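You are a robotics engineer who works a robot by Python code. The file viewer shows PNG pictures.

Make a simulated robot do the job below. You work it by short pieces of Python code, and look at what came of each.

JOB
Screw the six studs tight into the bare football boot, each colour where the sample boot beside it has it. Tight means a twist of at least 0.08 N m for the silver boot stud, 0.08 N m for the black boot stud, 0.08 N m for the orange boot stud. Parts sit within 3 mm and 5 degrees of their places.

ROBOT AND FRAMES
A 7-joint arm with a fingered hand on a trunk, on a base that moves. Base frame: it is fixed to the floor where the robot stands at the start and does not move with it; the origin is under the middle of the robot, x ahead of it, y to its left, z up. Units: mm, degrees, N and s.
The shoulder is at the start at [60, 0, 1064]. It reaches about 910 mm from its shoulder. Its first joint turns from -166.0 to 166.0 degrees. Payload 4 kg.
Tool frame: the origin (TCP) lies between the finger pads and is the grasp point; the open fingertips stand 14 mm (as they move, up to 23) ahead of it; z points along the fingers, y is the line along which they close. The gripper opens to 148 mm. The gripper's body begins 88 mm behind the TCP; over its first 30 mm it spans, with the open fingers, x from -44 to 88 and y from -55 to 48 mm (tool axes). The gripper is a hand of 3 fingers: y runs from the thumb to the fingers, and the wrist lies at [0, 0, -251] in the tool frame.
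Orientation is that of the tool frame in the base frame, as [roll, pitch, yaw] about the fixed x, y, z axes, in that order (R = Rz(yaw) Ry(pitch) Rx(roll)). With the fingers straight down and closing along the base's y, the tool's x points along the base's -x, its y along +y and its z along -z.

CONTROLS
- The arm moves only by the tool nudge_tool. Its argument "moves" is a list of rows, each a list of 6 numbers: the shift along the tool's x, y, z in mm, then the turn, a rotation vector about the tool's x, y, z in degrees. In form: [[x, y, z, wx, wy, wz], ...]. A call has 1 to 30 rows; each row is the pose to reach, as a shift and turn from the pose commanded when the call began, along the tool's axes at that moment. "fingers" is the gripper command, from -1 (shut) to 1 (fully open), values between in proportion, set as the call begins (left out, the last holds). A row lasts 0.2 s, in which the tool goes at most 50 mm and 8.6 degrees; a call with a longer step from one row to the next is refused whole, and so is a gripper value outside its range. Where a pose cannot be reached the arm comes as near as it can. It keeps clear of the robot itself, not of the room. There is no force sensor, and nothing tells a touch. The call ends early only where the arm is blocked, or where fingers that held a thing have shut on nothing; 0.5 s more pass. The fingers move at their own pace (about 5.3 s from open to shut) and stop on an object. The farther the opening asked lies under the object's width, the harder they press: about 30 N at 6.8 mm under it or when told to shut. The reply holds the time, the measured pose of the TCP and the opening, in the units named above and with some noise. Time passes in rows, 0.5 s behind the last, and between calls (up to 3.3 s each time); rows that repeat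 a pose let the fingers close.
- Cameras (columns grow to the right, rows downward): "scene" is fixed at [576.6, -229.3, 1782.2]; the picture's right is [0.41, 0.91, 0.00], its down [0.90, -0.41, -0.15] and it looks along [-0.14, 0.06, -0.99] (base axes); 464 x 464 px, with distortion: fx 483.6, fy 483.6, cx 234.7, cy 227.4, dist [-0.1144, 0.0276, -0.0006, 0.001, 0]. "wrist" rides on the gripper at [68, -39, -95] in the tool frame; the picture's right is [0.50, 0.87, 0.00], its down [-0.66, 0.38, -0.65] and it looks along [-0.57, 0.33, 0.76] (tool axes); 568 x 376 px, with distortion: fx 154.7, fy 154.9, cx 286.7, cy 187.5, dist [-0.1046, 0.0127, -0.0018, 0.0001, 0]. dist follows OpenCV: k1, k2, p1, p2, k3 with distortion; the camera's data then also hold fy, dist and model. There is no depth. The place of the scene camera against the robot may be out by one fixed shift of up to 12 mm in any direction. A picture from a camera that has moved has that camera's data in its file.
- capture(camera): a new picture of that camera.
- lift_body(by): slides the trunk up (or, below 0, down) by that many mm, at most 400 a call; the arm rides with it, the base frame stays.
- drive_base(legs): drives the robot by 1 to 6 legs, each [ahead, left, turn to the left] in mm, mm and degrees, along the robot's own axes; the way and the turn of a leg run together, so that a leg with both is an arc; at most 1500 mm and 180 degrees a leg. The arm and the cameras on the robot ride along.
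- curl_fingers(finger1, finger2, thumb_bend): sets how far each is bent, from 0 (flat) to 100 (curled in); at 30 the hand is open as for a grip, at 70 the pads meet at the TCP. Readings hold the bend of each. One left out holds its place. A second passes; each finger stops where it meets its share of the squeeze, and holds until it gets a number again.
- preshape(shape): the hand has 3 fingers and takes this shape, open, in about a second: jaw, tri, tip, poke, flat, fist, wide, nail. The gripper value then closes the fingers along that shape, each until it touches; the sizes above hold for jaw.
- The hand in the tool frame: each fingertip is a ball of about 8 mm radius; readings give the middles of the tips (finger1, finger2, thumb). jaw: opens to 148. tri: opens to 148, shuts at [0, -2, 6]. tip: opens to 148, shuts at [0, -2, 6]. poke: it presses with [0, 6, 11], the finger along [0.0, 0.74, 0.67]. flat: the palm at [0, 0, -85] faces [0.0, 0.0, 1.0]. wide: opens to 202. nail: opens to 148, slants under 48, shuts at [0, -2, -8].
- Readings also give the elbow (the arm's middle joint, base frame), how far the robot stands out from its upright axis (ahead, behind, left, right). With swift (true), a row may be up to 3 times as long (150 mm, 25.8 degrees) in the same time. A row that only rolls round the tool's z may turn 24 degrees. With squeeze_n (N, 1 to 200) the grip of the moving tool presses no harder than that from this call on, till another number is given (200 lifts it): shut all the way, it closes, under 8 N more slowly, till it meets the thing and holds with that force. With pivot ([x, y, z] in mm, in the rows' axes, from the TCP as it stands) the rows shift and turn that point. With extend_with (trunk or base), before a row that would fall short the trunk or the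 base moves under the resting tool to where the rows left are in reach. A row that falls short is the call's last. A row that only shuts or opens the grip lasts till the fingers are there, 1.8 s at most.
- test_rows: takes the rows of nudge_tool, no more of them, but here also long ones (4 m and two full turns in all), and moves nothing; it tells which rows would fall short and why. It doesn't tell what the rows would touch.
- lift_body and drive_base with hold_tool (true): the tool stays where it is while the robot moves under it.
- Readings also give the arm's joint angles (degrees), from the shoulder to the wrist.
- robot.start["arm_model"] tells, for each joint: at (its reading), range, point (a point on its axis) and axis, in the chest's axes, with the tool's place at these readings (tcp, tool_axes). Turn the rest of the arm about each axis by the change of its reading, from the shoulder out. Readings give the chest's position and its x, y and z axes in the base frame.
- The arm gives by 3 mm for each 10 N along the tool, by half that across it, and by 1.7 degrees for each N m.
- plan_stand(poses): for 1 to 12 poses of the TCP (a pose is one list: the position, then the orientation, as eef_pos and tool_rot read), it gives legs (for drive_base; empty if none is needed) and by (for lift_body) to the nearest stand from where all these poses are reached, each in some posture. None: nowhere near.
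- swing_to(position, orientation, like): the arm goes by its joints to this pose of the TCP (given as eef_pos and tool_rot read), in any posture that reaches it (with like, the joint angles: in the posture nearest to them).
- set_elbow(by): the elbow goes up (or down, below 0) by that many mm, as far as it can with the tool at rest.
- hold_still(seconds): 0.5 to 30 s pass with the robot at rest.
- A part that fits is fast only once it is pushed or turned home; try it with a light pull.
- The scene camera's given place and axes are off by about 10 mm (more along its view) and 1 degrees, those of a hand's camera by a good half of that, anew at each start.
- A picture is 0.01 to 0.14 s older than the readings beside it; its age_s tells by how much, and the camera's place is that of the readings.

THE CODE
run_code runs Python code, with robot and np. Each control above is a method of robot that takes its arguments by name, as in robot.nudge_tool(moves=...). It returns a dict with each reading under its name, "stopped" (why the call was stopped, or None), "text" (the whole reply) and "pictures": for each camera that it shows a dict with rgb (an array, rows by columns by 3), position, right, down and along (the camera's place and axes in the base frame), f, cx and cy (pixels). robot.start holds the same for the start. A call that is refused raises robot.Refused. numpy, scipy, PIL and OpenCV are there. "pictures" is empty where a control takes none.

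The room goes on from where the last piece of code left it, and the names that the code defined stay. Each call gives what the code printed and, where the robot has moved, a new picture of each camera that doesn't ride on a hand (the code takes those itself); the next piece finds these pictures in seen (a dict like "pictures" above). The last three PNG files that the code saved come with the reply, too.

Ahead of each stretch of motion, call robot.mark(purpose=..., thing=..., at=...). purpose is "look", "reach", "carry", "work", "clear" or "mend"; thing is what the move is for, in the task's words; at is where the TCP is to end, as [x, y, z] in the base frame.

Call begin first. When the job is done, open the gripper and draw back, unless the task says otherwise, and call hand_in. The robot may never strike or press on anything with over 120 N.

Request:
begin()

```text
The code runs in /workdir/runs/start0.
time_s: 0.0
eef_pos: [210.7, -256.4, 1172.8]
tool_rot: [-180.0, 0.0, -179.9]
grip_width: 148.0
shape: jaw
bend: [30.0, 30.0, 30.0]
fingertips: [[71.2, 40.2, 6.3], [-70.7, 41.3, 5.6], [-0.9, -82.3, 5.9]]
joint angles: [13.2, -14.5, -36.8, 103.6, -8.6, 88.2, -138.8]
elbow: [1.3, -7.6, 1395.1]
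trunk travel left (down, up): [-499.0, 91.0]
robot x, y, heading: [0.8, -0.2, 0.2]
stands out: [292.0, 285.0, 312.0, 347.0]
chest position: [0.0, -0.6, 1064.0]
chest axes: [[1.0, 0.0, 0.0], [0.0, 1.0, 0.0], [0.0, 0.0, 1.0]]
at 0 s; pictures: scene
```

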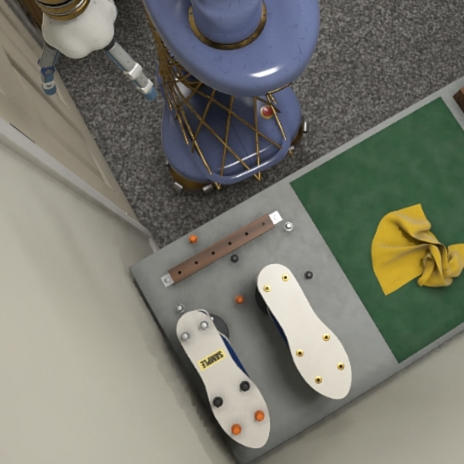

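```python
import cv2, json
from PIL import Image
s=robot.start
for k,v in s.items():
    if k not in('pictures',): print(k,v)
p=s['pictures']['scene']
print({k:v for k,v in p.items() if k!='rgb'})
im=p['rgb']
Image.fromarray(im[190:464,120:400]).resize((1120,1096),Image.BICUBIC).save('a.png')
w=robot.capture(camera='wrist')
pw=w['pictures']['wrist']
print({k:v for k,v in pw.items() if k!='rgb'})
Image.fromarray(pw['rgb']).resize((1136,752),Image.BICUBIC).save('w.png')
```

```text
stopped None
text time_s: 0.0
eef_pos: [210.7, -256.4, 1172.8]
tool_rot: [-180.0, 0.0, -179.9]
grip_width: 148.0
shape: jaw
bend: [30.0, 30.0, 30.0]
fingertips: [[71.2, 40.2, 6.3], [-70.7, 41.3, 5.6], [-0.9, -82.3, 5.9]]
joint angles: [13.2, -14.5, -36.8, 103.6, -8.6, 88.2, -138.8]
elbow: [1.3, -7.6, 1395.1]
trunk travel left (down, up): [-499.0, 91.0]
robot x, y, heading: [0.8, -0.2, 0.2]
stands out: [292.0, 285.0, 312.0, 347.0]
chest position: [0.0, -0.6, 1064.0]
chest axes: [[1.0, 0.0, 0.0], [0.0, 1.0, 0.0], [0.0, 0.0, 1.0]]
time_s 0.0
eef_pos [210.7, -256.4, 1172.8]
tool_rot [-180.0, 0.0, -179.9]
grip_width 148.0
shape jaw
bend [30.0, 30.0, 30.0]
fingertips [[71.2, 40.2, 6.3], [-70.7, 41.3, 5.6], [-0.9, -82.3, 5.9]]
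joint angles [13.2, -14.5, -36.8, 103.6, -8.6, 88.2, -138.8]
elbow [1.3, -7.6, 1395.1]
trunk travel left (down, up) [-499.0, 91.0]
robot x, y, heading [0.8, -0.2, 0.2]
stands out [292.0, 285.0, 312.0, 347.0]
chest position [0.0, -0.6, 1064.0]
chest axes [[1.0, 0.0, 0.0], [0.0, 1.0, 0.0], [0.0, 0.0, 1.0]]
arm_model {'at': [13.19, -14.52, -36.81, 103.58, -8.64, 88.16, -138.84], 'range': [[-164.0, 164.0], [-84.0, 118.0], [-147.0, 147.0], [2.0, 147.0], [-164.0, 164.0], [-115.0, 115.0], [-172.0, 172.0]], 'point': [[60.0, 0.0, -161.7], [60.0, 0.0, 0.2], [35.4, 5.8, 98.0], [0.5, -8.5, 333.4], [65.2, -90.9, 366.1], [209.9, -256.4, 359.0], [209.9, -256.4, 289.0]], 'axis': [[0.0, 0.0, -1.0], [0.2282, 0.9736, 0.0], [-0.244, 0.0572, 0.9681], [0.7475, 0.6471, 0.1502], [0.6579, -0.7525, -0.0322], [0.7528, 0.6582, 0.0], [-0.0001, 0.0, -1.0]], 'slides': [False, False, False, False, False, False, False], 'tcp': [209.8, -256.4, 108.3], 'tool_axes': [[-1.0, -0.0001, 0.0001], [-0.0001, 1.0, 0.0], [-0.0001, 0.0, -1.0]]}
{'position': array([ 576.6, -229.3, 1782.2]), 'right': array([0.4147, 0.91  , 0.    ]), 'down': array([ 0.899 , -0.4097, -0.1545]), 'along': array([-0.1406,  0.0641, -0.988 ]), 'f': 483.6, 'cx': 234.7, 'cy': 227.4, 'fy': 483.6, 'dist': array([-0.1144,  0.0276, -0.0006,  0.001 ,  0.    ]), 'model': 'radial', 'age_s': 0.025}
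{'position': array([ 142.4, -296. , 1266.1]), 'right': array([-0.5008,  0.8656,  0.001 ]), 'down': array([0.6553, 0.3784, 0.6537]), 'along': array([ 0.5655,  0.328 , -0.7567]), 'f': 154.7, 'cx': 286.7, 'cy': 187.5, 'fy': 154.9, 'dist': array([-1.046e-01,  1.270e-02, -1.800e-03,  1.000e-04,  0.000e+00]), 'model': 'radial', 'age_s': 0.024}
at 0 s; pictures: a.png, w.png
```

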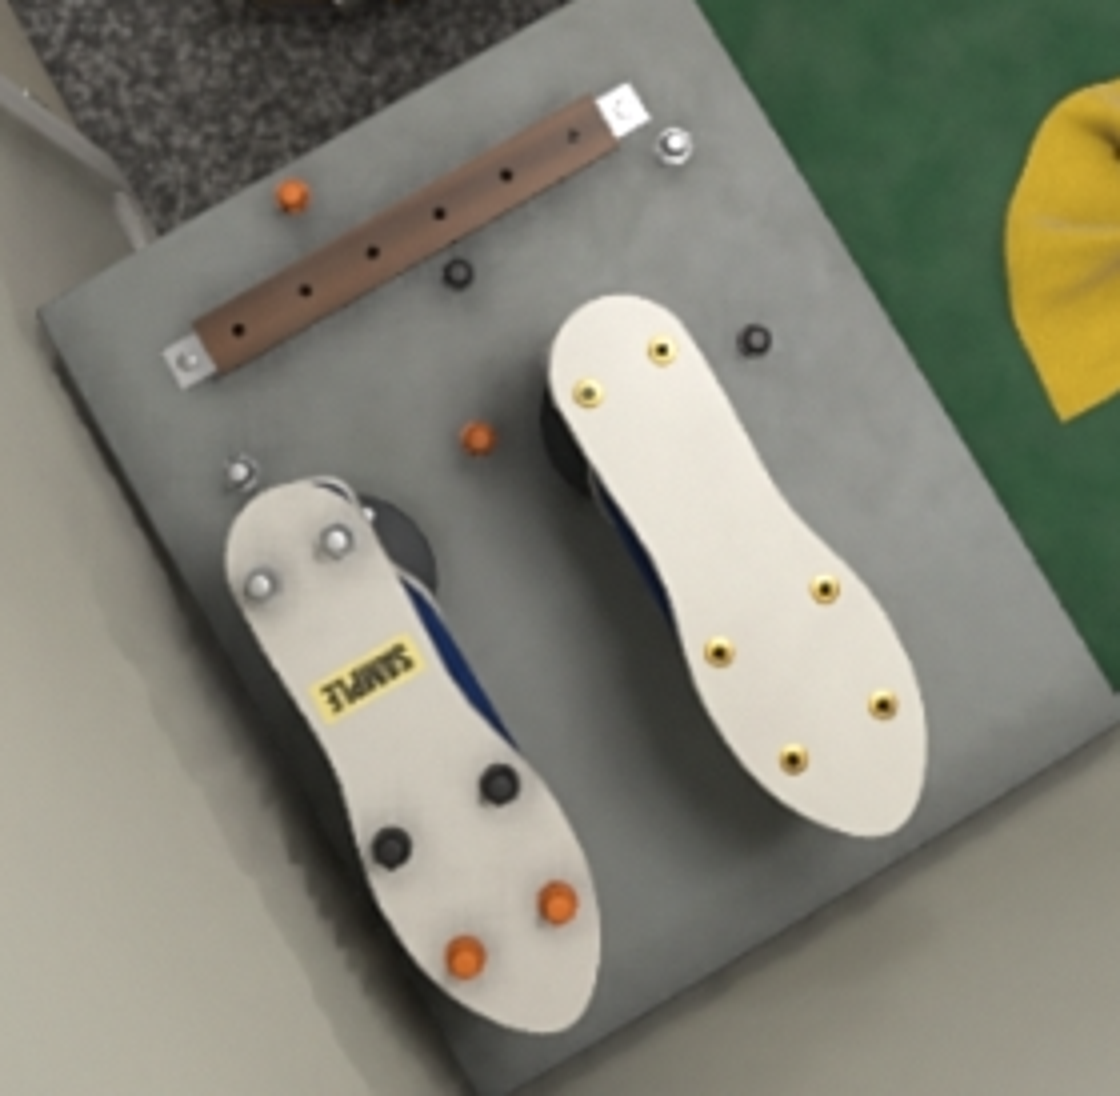

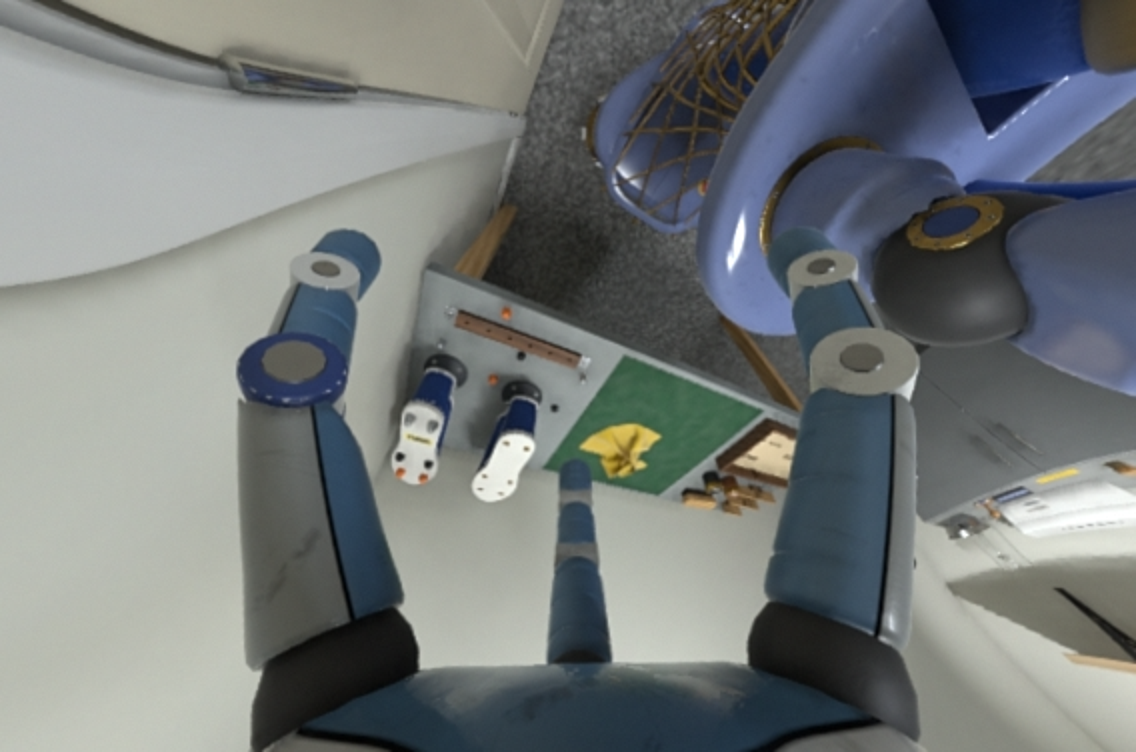

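```python
from scipy.spatial.transform import Rotation as Rot
def cap(cam,n=1):
    ps=[robot.capture(camera=cam) for _ in range(n)]
    p=dict(ps[-1]['pictures'][cam])
    p['rgb']=np.mean([q['pictures'][cam]['rgb'].astype(float) for q in ps],0)
    for k in('position','right','down','along'):
        p[k]=np.mean([q['pictures'][cam][k] for q in ps],0)
    p['r']={k:v for k,v in ps[-1].items() if k not in('pictures','text')}
    return p
def KD(p): return np.array([[p['f'],0,p['cx']],[0,p['fy'],p['cy']],[0,0,1]]),np.array(p['dist'],float)
def RC(p): return np.array([p['right'],p['down'],p['along']]).T
def ray(p,uv):
    K,D=KD(p)
    x=cv2.undistortPointsIter(np.array([[uv]],float),K,D,None,None,(3,100,1e-9))[0,0]
    d=RC(p)@np.array([x[0],x[1],1]);return np.array(p['position'],float),d/np.linalg.norm(d)
def onz(p,uv,z):
    o,d=ray(p,uv);return o+d*(z-o[2])/d[2]
def proj(p,X):
    K,D=KD(p);X=np.atleast_2d(np.array(X,float))
    Y=(X-p['position'])@RC(p)
    return cv2.projectPoints(Y,np.zeros(3),np.zeros(3),K,D)[0][:,0]
def tri(rs):
    A=np.zeros((3,3));b=np.zeros(3)
    for o,d in rs:
        M=np.eye(3)-np.outer(d,d);A+=M;b+=M@o
    X=np.linalg.solve(A,b)
    return X,[np.linalg.norm(np.cross(X-o,d)) for o,d in rs]
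def crop(p,u0,v0,u1,v1,s,fn,gamma=1,grid=True):
    im=np.clip(p['rgb'],0,255).astype(np.float32)[v0:v1,u0:u1]
    im=cv2.resize(im,None,fx=s,fy=s,interpolation=cv2.INTER_CUBIC)
    im=(255*(np.clip(im,0,255)/255)**gamma).astype(np.uint8).copy()
    if grid:
        st=10 if s>=6 else 20
        for u in range((u0//st+1)*st,u1,st):
            x=int((u-u0+.5)*s);cv2.line(im,(x,0),(x,8),(255,0,0),1);cv2.putText(im,str(u),(x-12,20),0,.4,(255,0,0),1)
        for v in range((v0//st+1)*st,v1,st):
            y=int((v-v0+.5)*s);cv2.line(im,(0,y),(8,y),(255,0,0),1);cv2.putText(im,str(v),(10,y+4),0,.4,(255,0,0),1)
    if fn: Image.fromarray(im).save(fn)
    return im
S0=cap('scene',8);W0=cap('wrist',8)
print(W0['r'])
crop(W0,185,125,315,260,8,'w.png')
crop(S0,150,200,330,330,7,'a.png')
```

```text
{'stopped': None, 'taken': ''}
at 0 s; pictures: w.png, a.png
```

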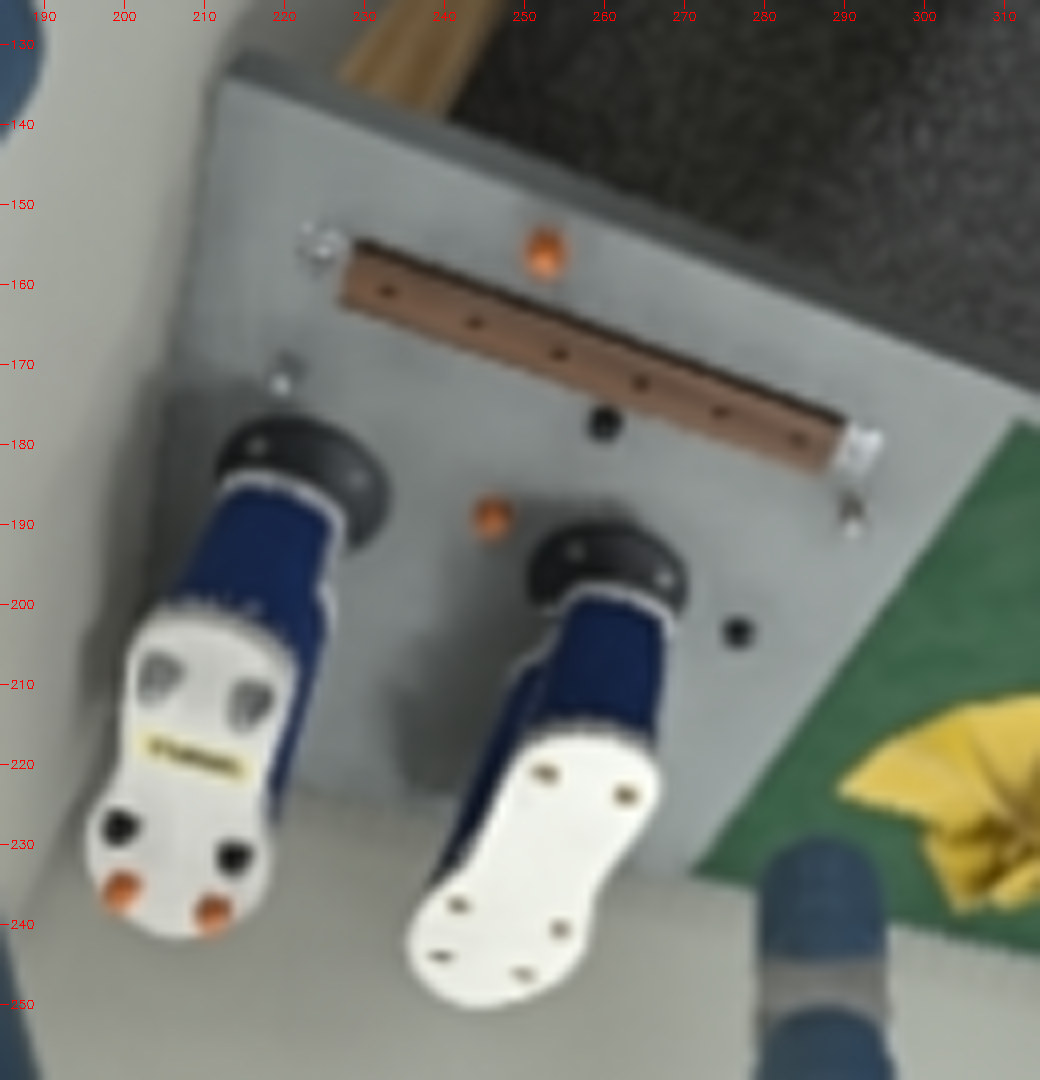

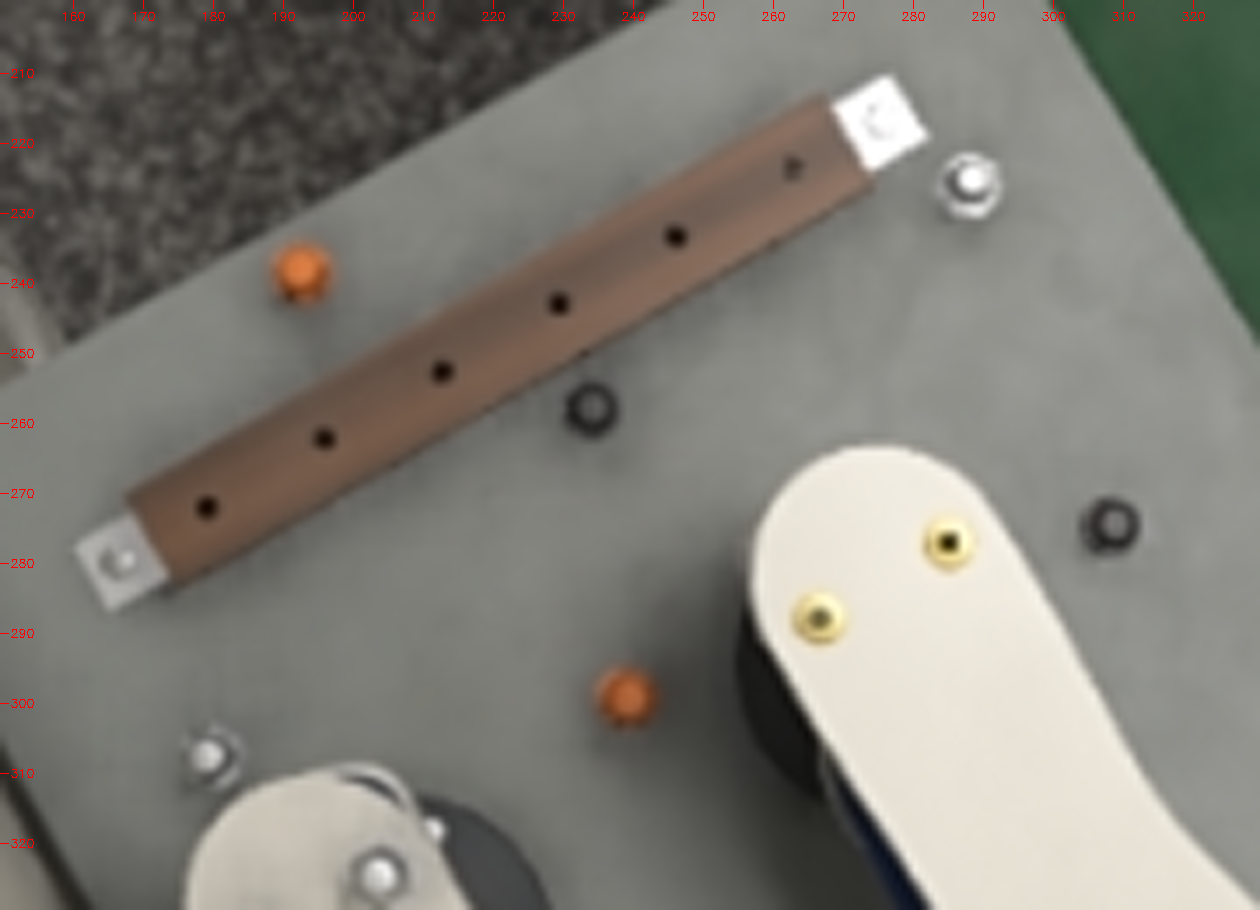

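```python
def blob(p,uv,r=3,sign=-1,ch=None):
    g=p['rgb'].mean(2) if ch is None else p['rgb']@np.array(ch,float)
    u,v=uv
    for _ in range(8):
        U,V=np.meshgrid(np.arange(int(round(u))-r-2,int(round(u))+r+3),np.arange(int(round(v))-r-2,int(round(v))+r+3))
        d=np.hypot(U-u,V-v);G=g[V,U]*sign
        bg=np.median(G[(d>r-.5)&(d<r+1)])
        w=np.clip(G-bg,0,None)*np.clip(r+.5-d,0,1);w=np.clip(w-.2*w.max(),0,None)
        u,v=(w*U).sum()/w.sum(),(w*V).sum()/w.sum()
    return np.array([u,v])
def wz(x,y): return (185+x/8-.5,125+y/8-.5)
def sz(x,y): return (150+x/7-.5,200+y/7-.5)
def s4(x,y): return (120+x/4-.5,190+y/4-.5)
F={'r1':(sz(207,508),wz(388,291)),'r2':(sz(324,439),wz(475,322)),'r3':(sz(442,371),wz(559,353)),'r4':(sz(559,304),wz(641,383)),'r5':(sz(676,236),wz(720,412)),'r6':(sz(793,167),wz(798,440)),
'hS1':(s4(588,393),wz(545,773)),'hS2':(s4(662,350),wz(626,795)),'hB1':(s4(719,652),wz(458,905)),'hB2':(s4(825,589),wz(560,929)),'hO1':(s4(793,759),wz(441,956)),'hO2':(s4(883,705),wz(523,974))}
FF={}
for k,(a,b) in F.items():
    a2=blob(S0,a,3) if k[0]=='r' else blob(S0,a,6,ch=[0,0,1]);b2=blob(W0,b,2 if k[0]=='r' else 3)
    FF[k]=(a2,b2)
    X,e=tri([ray(S0,a2),ray(W0,b2)]);print(k,a2.round(2),b2.round(2),X.round(1),np.round(e,1))
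G={'o1':(sz(302,272),wz(546,255)),'b1':(sz(592,409),wz(604,423)),'s2':(sz(970,184),wz(852,516)),'b2':(sz(1111,526),wz(738,633)),'o2':(sz(628,698),wz(492,518)),'s1':(sz(211,757),wz(284,376)),
'sampO1':(s4(465,958),wz(121,891)),'sampO2':(s4(558,903),wz(213,914)),'sampS1':(s4(259,585),wz(160,677)),'corner':(s4(40,315),wz(222,75))}
for k,(a,b) in G.items():
    X,e=tri([ray(S0,a),ray(W0,b)]);print(k,X.round(1),np.round(e,1))
crop(S0,165,295,365,455,6,'a.png')
```

```text
r1 [179.07 272.01] [233.   160.88] [ 474.2 -312.5  805.1] [6.3 6.3]
r2 [195.92 262.18] [243.98 164.82] [ 470.4 -273.2  805. ] [6.3 6.3]
r3 [212.71 252.63] [254.5  168.71] [ 467.1 -234.3  804.9] [6.3 6.3]
r4 [229.34 242.97] [264.69 172.34] [ 463.4 -195.5  804.4] [6.5 6.5]
r5 [246.05 233.28] [274.72 176.02] [ 459.8 -156.1  804.6] [6.5 6.5]
r6 [262.76 223.49] [284.17 179.48] [ 456.2 -117.1  804.6] [7.1 7.1]
hS1 [266.01 288.63] [252.73 221.23] [ 578.  -174.7  940.5] [4.9 4.9]
hS2 [284.52 277.61] [262.76 223.99] [ 574.4 -137.7  940.8] [5.2 5.2]
hB1 [299.23 353.33] [241.76 237.57] [ 701.9 -171.3  940.7] [6.6 6.6]
hB2 [325.91 337.55] [254.55 240.73] [ 697.5 -118.2  940.7] [6.7 6.7]
hO1 [317.88 380.04] [239.68 244.06] [ 755.9 -162.   941.3] [7. 7.]
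hO2 [340.42 366.39] [253.42 249.76] [ 747.4 -110.3  954.4] [1.8 1.8]
o1 [ 423.3 -259.2  805.4] [5.9 5.9]
b1 [ 495.  -199.9  801.9] [7.1 7.1]
s2 [482.4 -71.7 807.1] [6.6 6.6]
b2 [589.4 -78.2 802.9] [8. 8.]
o2 [ 574.8 -225.5  806. ] [7.4 7.4]
s1 [ 539.9 -340.5  807.7] [7. 7.]
sampO1 [ 768.7 -322.6  949.6] [7.6 7.6]
sampO2 [ 764.6 -277.6  949.3] [7.4 7.4]
sampS1 [ 591.9 -335.6  947.3] [5. 5.]
corner [ 422.  -404.8  788.5] [6.6 6.6]
at 0 s; pictures: a.png
```

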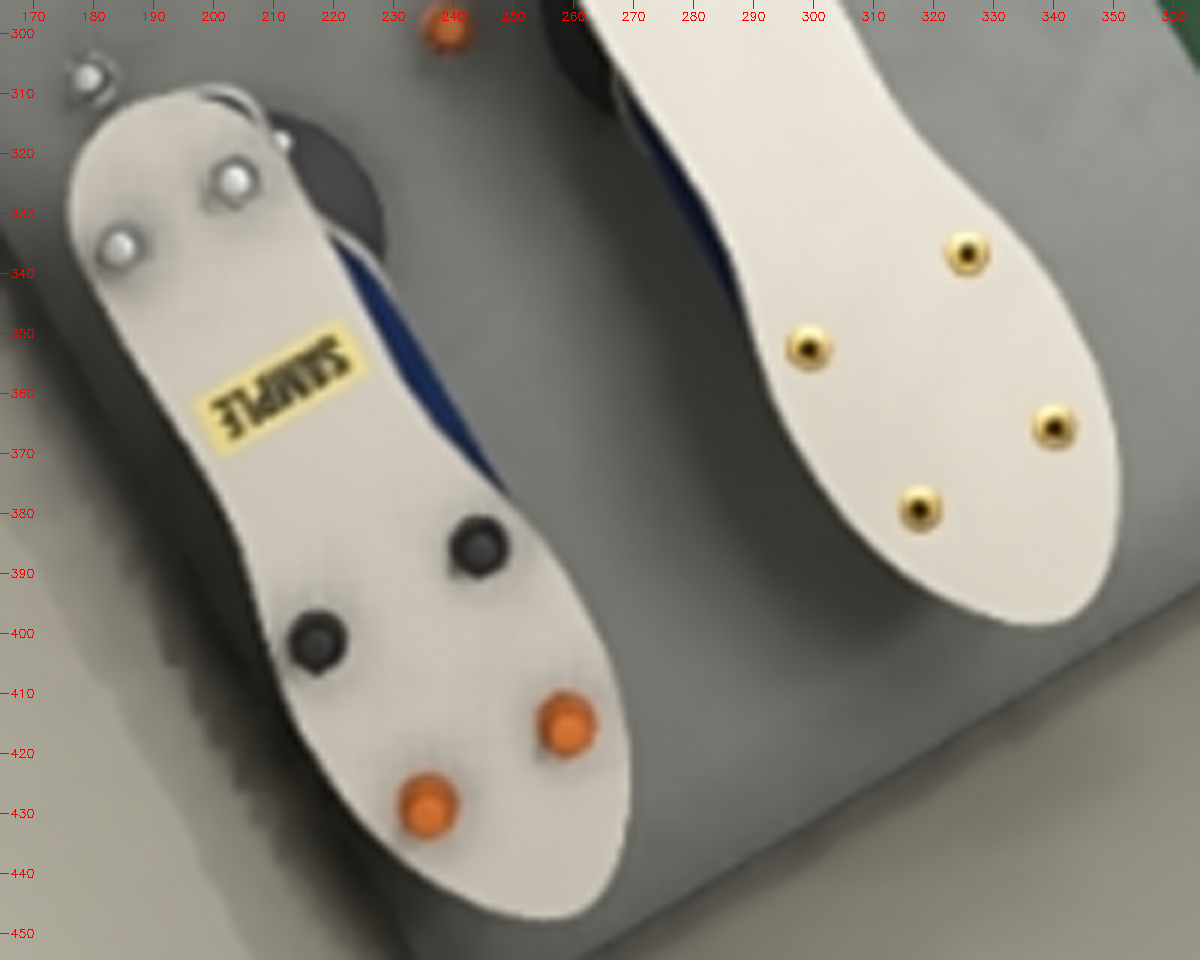

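```python
P=[[756,-162,955,180,0,180],[750,-116,955,180,0,0],[756,-162,990,180,0,90],[423,-259,810,180,0,180],[482,-72,810,180,0,180],[540,-340,810,180,0,180],[589,-78,810,180,0,180]]
r=robot.plan_stand(poses=P);print(r['text'])
r=robot.plan_stand(poses=P[3:]+[[578,-175,960,180,0,180]]);print(r['text'])
crop(S0,0,0,464,290,3,'a.png',gamma=.8)
crop(W0,200,0,568,260,4,'w.png',gamma=.8)
for uv in[(130,268),(290,177),(455,82),(238,462),(464,325),(398,362)]: print(uv,onz(S0,uv,789).round())
```

```text
legs: [[300.0, 150.0, 0.0], [0.0, 0.0, 15.0]]
by: 0.0
legs: [[75.0, 0.0, 0.0]]
by: 0.0
(130, 268) [ 423. -397.  789.]
(290, 177) [386. -13. 789.]
(455, 82) [339. 425. 789.]
(238, 462) [ 866. -354.  789.]
(464, 325) [819. 183. 789.]
(398, 362) [825.  22. 789.]
at 0 s; pictures: scene, a.png, w.png
```

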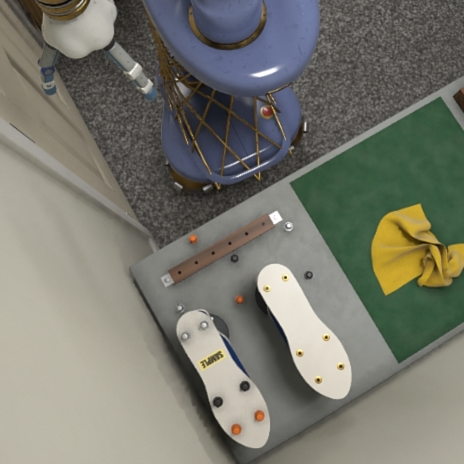

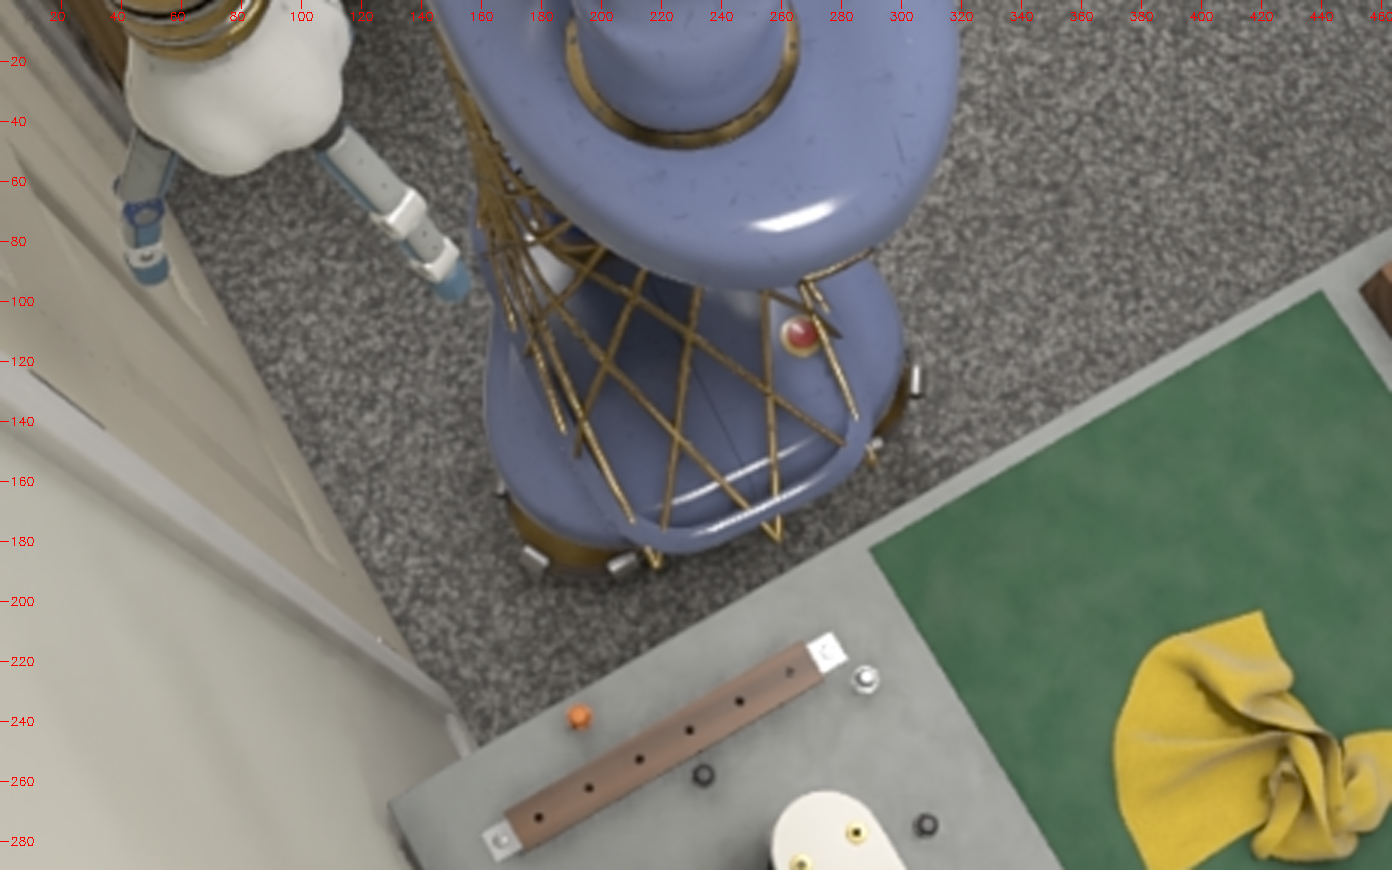

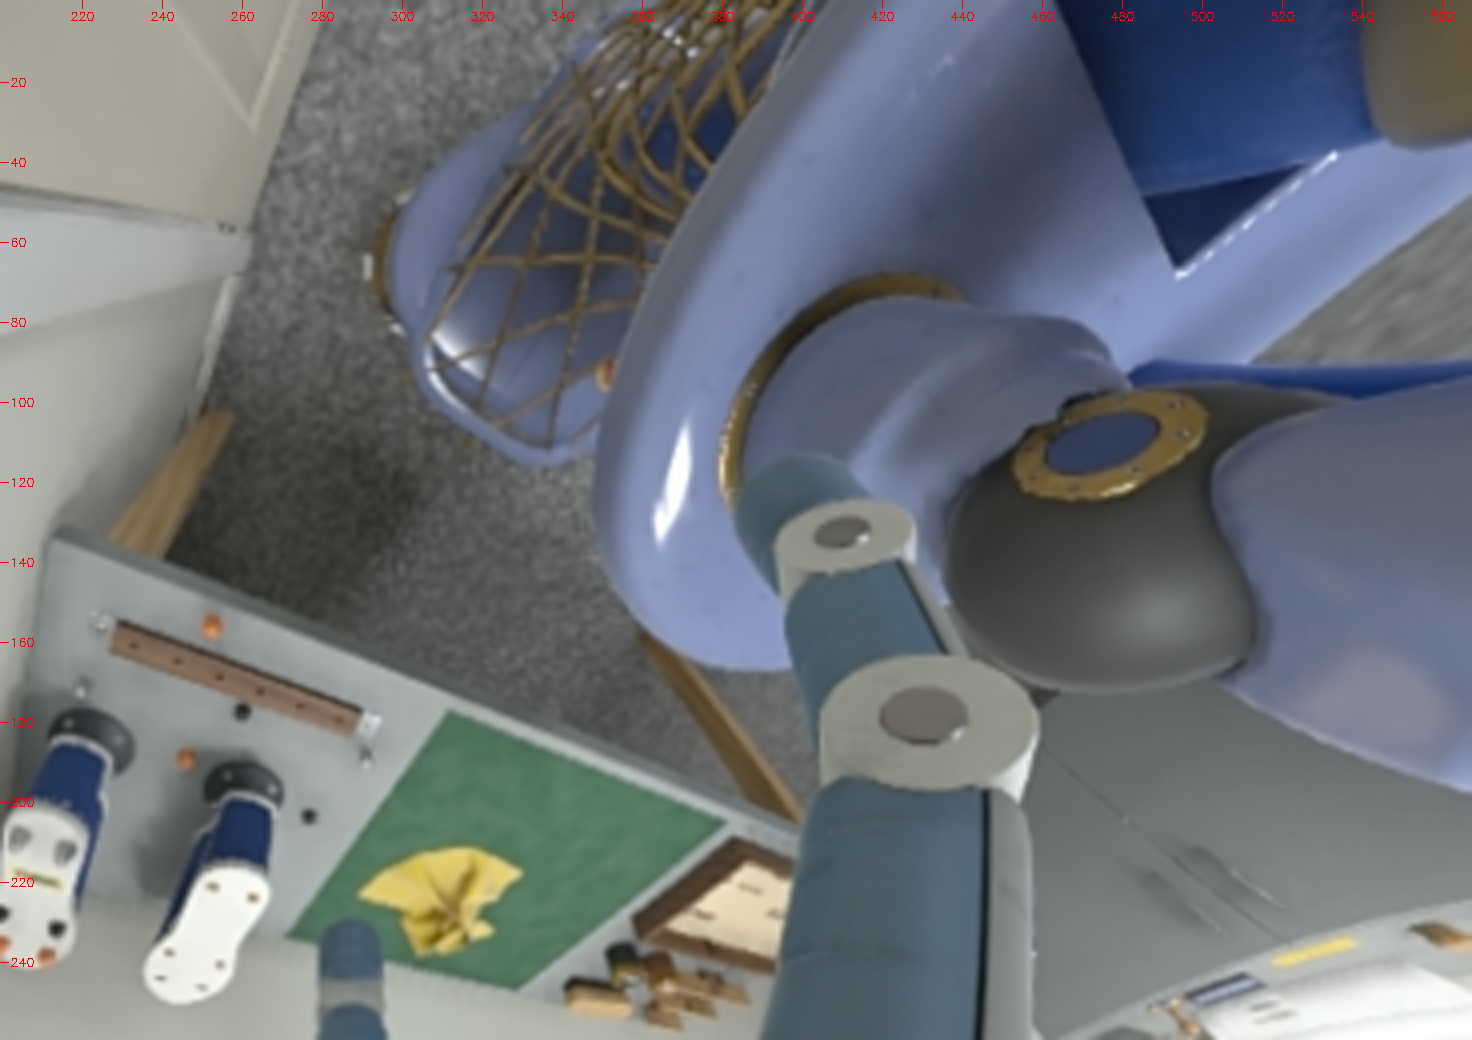

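```python
for uv in[(255,96),(280,90),(300,73),(318,30),(190,65),(228,49)]: print(uv,onz(S0,uv,860).round(),onz(S0,uv,900).round())
for uv in[(230,183),(258,180),(218,188),(178,188)]: print('base',uv,onz(S0,uv,100).round(),onz(S0,uv,300).round())
print(tri([ray(S0,(258.5,180)),ray(W0,(316,111))]),tri([ray(S0,(218.5,188.5)),ray(W0,(300,94.5))]))
for uv in[(262,58),(280,2),(262,68),(248,104)]: print('wallfloor',onz(W0,uv,0).round())
for uv in[(60,85),(135,215)]: print('wallfloorS',onz(S0,uv,0).round())
for uv in[(0,143),(100,120),(200,90),(0,18),(180,50)]:
    o,d=ray(W0,uv); print('curtain',(o+d*(-420-o[1])/d[1]).round())
for uv in[(0,120),(0,137),(100,200),(100,207)]:
    o,d=ray(S0,uv); print('curtainS',(o+d*(-420-o[1])/d[1]).round())
am=s['arm_model']
def fk(q):
    R=np.eye(3);t=np.zeros(3);pts=[]
    for i in range(7):
        a=np.array(am['axis'][i]);p=np.array(am['point'][i]);pts.append(R@p+t)
        Ri=Rot.from_rotvec(a/np.linalg.norm(a)*np.radians(q[i]-am['at'][i])).as_matrix()
        t=t+R@(p-Ri@p);R=R@Ri
    return R@np.array(am['tcp'])+t,R@np.array(am['tool_axes']).T,pts
pt=np.array(am['point']);print(np.linalg.norm(pt[3]-pt[1]),np.linalg.norm(pt[5]-pt[3]))
```

```text
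(255, 96) [216. -20. 860.] [232. -29. 900.]
(280, 90) [225.  32. 860.] [241.  21. 900.]
(300, 73) [208.  86. 860.] [224.  73. 900.]
(318, 30) [135. 165. 860.] [154. 148. 900.]
(190, 65) [  98. -113.  860.] [ 119. -118.  900.]
(228, 49) [ 98. -26. 860.] [118. -35. 900.]
base (230, 183) [184. -69. 100.] [231. -88. 300.]
base (258, 180) [216.  27. 100.] [258.  -4. 300.]
base (218, 188) [ 183. -115.  100.] [ 230. -129.  300.]
base (178, 188) [ 123. -246.  100.] [ 177. -244.  300.]
(array([260.65036057, -10.80197759, 286.63415075]), [np.float64(11.348997637537565), np.float64(11.348997637537577)]) (array([ 233.70096015, -140.87240978,  292.9099983 ]), [np.float64(13.533543244643349), np.float64(13.533543244643301)])
wallfloor [ 199. -450.    0.]
wallfloor [-108. -484.    0.]
wallfloor [ 251. -424.    0.]
wallfloor [ 514. -418.    0.]
wallfloorS [-495. -513.    0.]
wallfloorS [ 124. -436.    0.]
curtain [ 246. -420. 1198.]
curtain [ 246. -420. 1146.]
curtain [ 258. -420.  938.]
curtain [ 192. -420. 1169.]
curtain [ 191. -420. 1031.]
curtainS [ 222. -420. 1174.]
curtainS [ 259. -420. 1199.]
curtainS [ 227. -420.  674.]
curtainS [ 254. -420.  709.]
338.577524357421 325.51210422962765
at 0 s; pictures: none, as the robot has not moved
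```

```python
robot.mark(purpose='reach',thing='silver boot stud',at=[321,-256,1173])
r=robot.drive_base(legs=[[110,0,0]]);print(r['text'])
ps=[robot.capture(camera='wrist')['pictures']['wrist'] for _ in range(6)]
for q in ps: print(q['position'],q['along'],q['right'])
W1=cap('wrist',8)
crop(W1,0,0,568,376,2,'w.png')
```

```text
time_s: 1.8
eef_pos: [318.7, -256.6, 1171.7]
tool_rot: [-180.0, 0.0, -179.9]
grip_width: 148.0
shape: jaw
bend: [30.0, 30.0, 30.0]
fingertips: [[71.2, 40.2, 6.3], [-70.7, 41.3, 5.6], [-0.9, -82.3, 5.9]]
joint angles: [13.2, -14.5, -36.8, 103.6, -8.6, 88.2, -138.8]
elbow: [109.1, -7.4, 1397.0]
trunk travel left (down, up): [-499.0, 91.0]
robot x, y, heading: [108.2, 0.2, -0.1]
stands out: [292.0, 315.0, 312.0, 347.0]
chest position: [108.4, -0.1, 1063.8]
chest axes: [[1.0, 0.0, 0.0002], [0.0, 1.0, 0.0], [-0.0002, 0.0, 1.0]]
[ 252.  -296.4 1267.2] [ 0.5665  0.327  -0.7564] [-5.002e-01  8.659e-01 -2.000e-04]
[ 252.  -296.4 1267.2] [ 0.5665  0.327  -0.7564] [-5.002e-01  8.659e-01 -2.000e-04]
[ 252.  -296.4 1267.2] [ 0.5665  0.327  -0.7564] [-5.002e-01  8.659e-01 -2.000e-04]
[ 252.  -296.4 1267.2] [ 0.5665  0.327  -0.7564] [-5.002e-01  8.659e-01 -2.000e-04]
[ 252.  -296.4 1267.2] [ 0.5665  0.327  -0.7564] [-5.002e-01  8.659e-01 -2.000e-04]
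[ 252.  -296.4 1267.2] [ 0.5665  0.327  -0.7564] [-5.002e-01  8.659e-01 -2.000e-04]
at 2 s; pictures: scene, w.png
```

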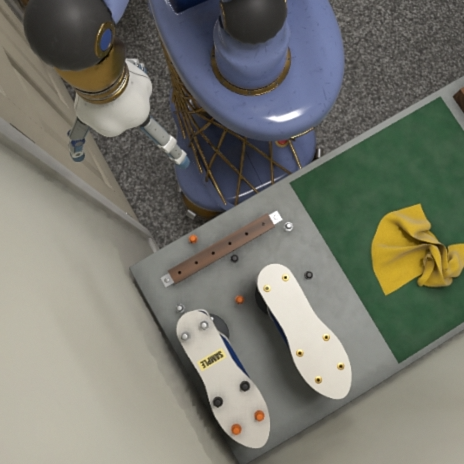

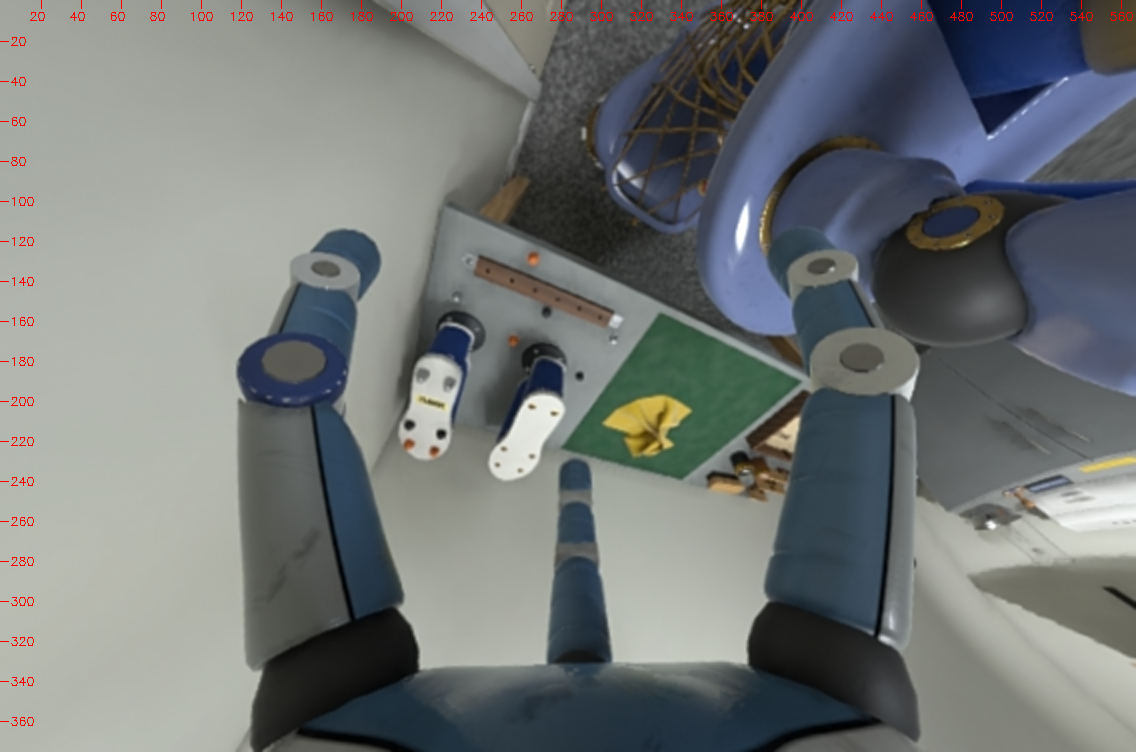

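```python
def RA(A,tilt=0,tdir=180):
    # A: azimuth of the hand camera; tilt: wrist leans toward azimuth tdir
    R=Rot.from_euler('xyz',[180,0,A-30],degrees=True).as_matrix()
    ax=np.array([-np.sin(np.radians(tdir)),np.cos(np.radians(tdir)),0])
    return Rot.from_rotvec(ax*np.radians(tilt)).as_matrix()@R
class C: pass
C.p=np.array([319.0,-256.6,1172.1]);C.R=RA(210);C.r=r
LOG=[]
def Rr(r): return Rot.from_euler('xyz',r['tool_rot'],degrees=True).as_matrix()
def fv(w): return float(np.clip(w/74-1,-1,1))
def torows(poses):
    rows=[];prev=np.zeros(3)
    for p,R in poses:
        rv=Rot.from_matrix(C.R.T@R).as_rotvec(degrees=True)
        rows.append([float(x) for x in np.r_[C.R.T@(p-C.p),rv]])
    return rows
def show(r):
    print('t',r['time_s'],'pos',r['eef_pos'],'err',(np.array(r['eef_pos'])-C.p).round(1),'rerr',Rot.from_matrix(Rr(r)@C.R.T).as_rotvec(degrees=True).round(2),'w',r['grip_width'],'tips',r['fingertips'],'q',r['joint angles'],'stop',r['stopped'])
def run(poses,w=None,quiet=False,**kw):
    if w is not None: kw['fingers']=fv(w)
    r=robot.nudge_tool(moves=torows(poses),**kw)
    C.p,C.R=np.array(poses[-1][0],float),poses[-1][1];C.r=r
    LOG.append((C.p.copy(),C.R.copy(),{k:v for k,v in r.items() if k!='pictures'}))
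    if not quiet: show(r)
    if r['stopped']:
        print(r['text']);raise RuntimeError('stopped')
    return r
def path(wps,v=40,wv=8,start=None,blend=True,nmin=1):
    # smooth rows through waypoints (pos,R); v mm and wv degrees a row at most
    P=[start or (C.p,C.R)]+[(np.array(p,float),R) for p,R in wps]
    L=[max(np.linalg.norm(b[0]-a[0])/v,Rot.from_matrix(a[1].T@b[1]).magnitude()*180/np.pi/wv,1e-6) for a,b in zip(P,P[1:])]
    T=sum(L);cum=np.r_[0,np.cumsum(L)]
    n=max(nmin,int(np.ceil(T+(1 if T>2 else 0))))
    wts=np.ones(n)
    if T>2: wts[0]=wts[-1]=.5
    ss=np.cumsum(wts)/wts.sum()*T
    out=[]
    for x in ss:
        i=min(np.searchsorted(cum,x,side='left')-1,len(L)-1);i=max(i,0);f=min((x-cum[i])/L[i],1)
        a,b=P[i],P[i+1]
        out.append((a[0]+(b[0]-a[0])*f,a[1]@Rot.from_rotvec(Rot.from_matrix(a[1].T@b[1]).as_rotvec()*f).as_matrix()))
    return out
VIEWS={}
def look(name,n=4):
    p=cap('wrist',n);p['cp']=C.p.copy();p['cR']=C.R.copy();p['r']={k:v for k,v in C.r.items() if k not in('pictures','text')}
    VIEWS[name]=p;return p
W0['cp']=np.array([210.2,-256.4,1172.3]);W0['cR']=RA(210);W1['cp']=C.p.copy();W1['cR']=RA(210)
VIEWS['W0']=W0;VIEWS['W1']=W1
a=robot.capture(camera='wrist')['pictures']['wrist']['rgb'];b=robot.capture(camera='wrist')['pictures']['wrist']['rgb'];print('noise',np.std(a.astype(float)-b))
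robot.mark(purpose='reach',thing='silver boot stud',at=[490,-150,1010])
r=run(path([([490,-150,1010],RA(210))]),w=40)
print(r['text'],r['pictures'].keys())
W2=look('W2');print(W2['position'],W2['along'])
crop(W2,0,0,568,376,2,'w.png')
```

```text
noise 1.8718334329457282
t 3.8 pos [489.8, -149.7, 1009.7] err [-0.2  0.3 -0.3] rerr [-0.   0.1  0.1] w 47.2 tips [[24.5, 14.5, 6.3], [-24.6, 14.7, 6.1], [0.2, -33.1, 5.8]] q [2.9, 4.1, -22.9, 117.5, 1.7, 58.9, -116.6] stop None
time_s: 3.8
eef_pos: [489.8, -149.7, 1009.7]
tool_rot: [-180.0, -0.1, -179.9]
grip_width: 47.2
shape: jaw
bend: [59.0, 59.0, 56.0]
fingertips: [[24.5, 14.5, 6.3], [-24.6, 14.7, 6.1], [0.2, -33.1, 5.8]]
joint angles: [2.9, 4.1, -22.9, 117.5, 1.7, 58.9, -116.6]
elbow: [225.2, -16.0, 1398.3]
joints allow a turn about the tool's z of: [290.0, -50.0]
trunk travel left (down, up): [-499.0, 91.0]
robot x, y, heading: [107.9, 0.2, -0.1]
stands out: [444.0, 315.0, 312.0, 261.0]
chest position: [108.1, -0.0, 1063.8]
chest axes: [[1.0, 0.0, 0.0002], [0.0, 1.0, -0.0001], [-0.0002, 0.0001, 1.0]] dict_keys([])
[ 421.7 -187.  1105.3] [ 0.5652  0.327  -0.7574]
at 4 s; pictures: scene, w.png
```

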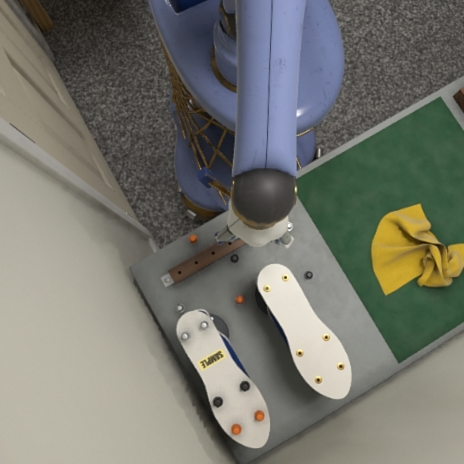

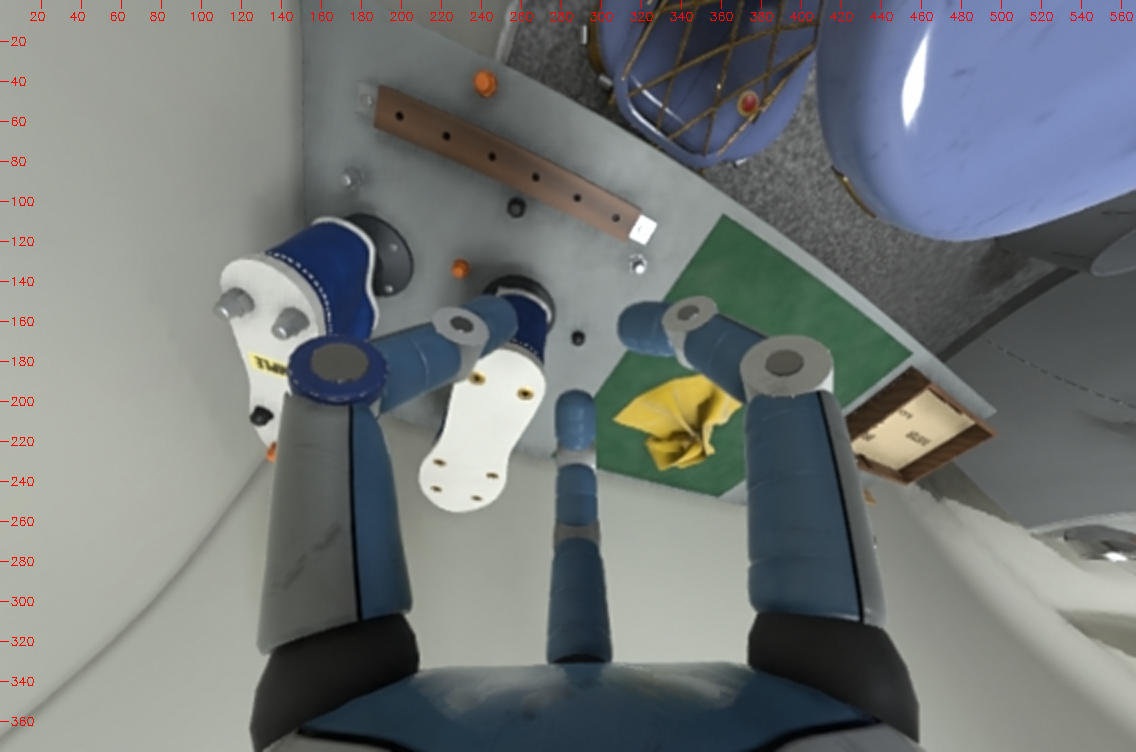

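```python
crop(W2,100,20,340,260,5,'a.png')
r=run(path([([482,-85,885],RA(250))]),w=36)
W3=look('W3');print(W3['position'],W3['along'])
crop(W3,0,0,568,376,2,'w.png')
```

```text
t 5.8 pos [480.6, -84.6, 886.9] err [-1.4  0.4  1.9] rerr [ 0.02  0.28 -0.  ] w 36.2 tips [[23.2, 14.0, 5.9], [-22.1, 12.4, 6.0], [0.3, -26.4, 6.9]] q [2.6, 13.6, -13.6, 132.6, 5.5, 34.7, -150.4] stop None
[ 454.5 -158.3  981.1] [ 0.2193  0.6146 -0.7577]
at 6 s; pictures: scene, a.png, w.png
```

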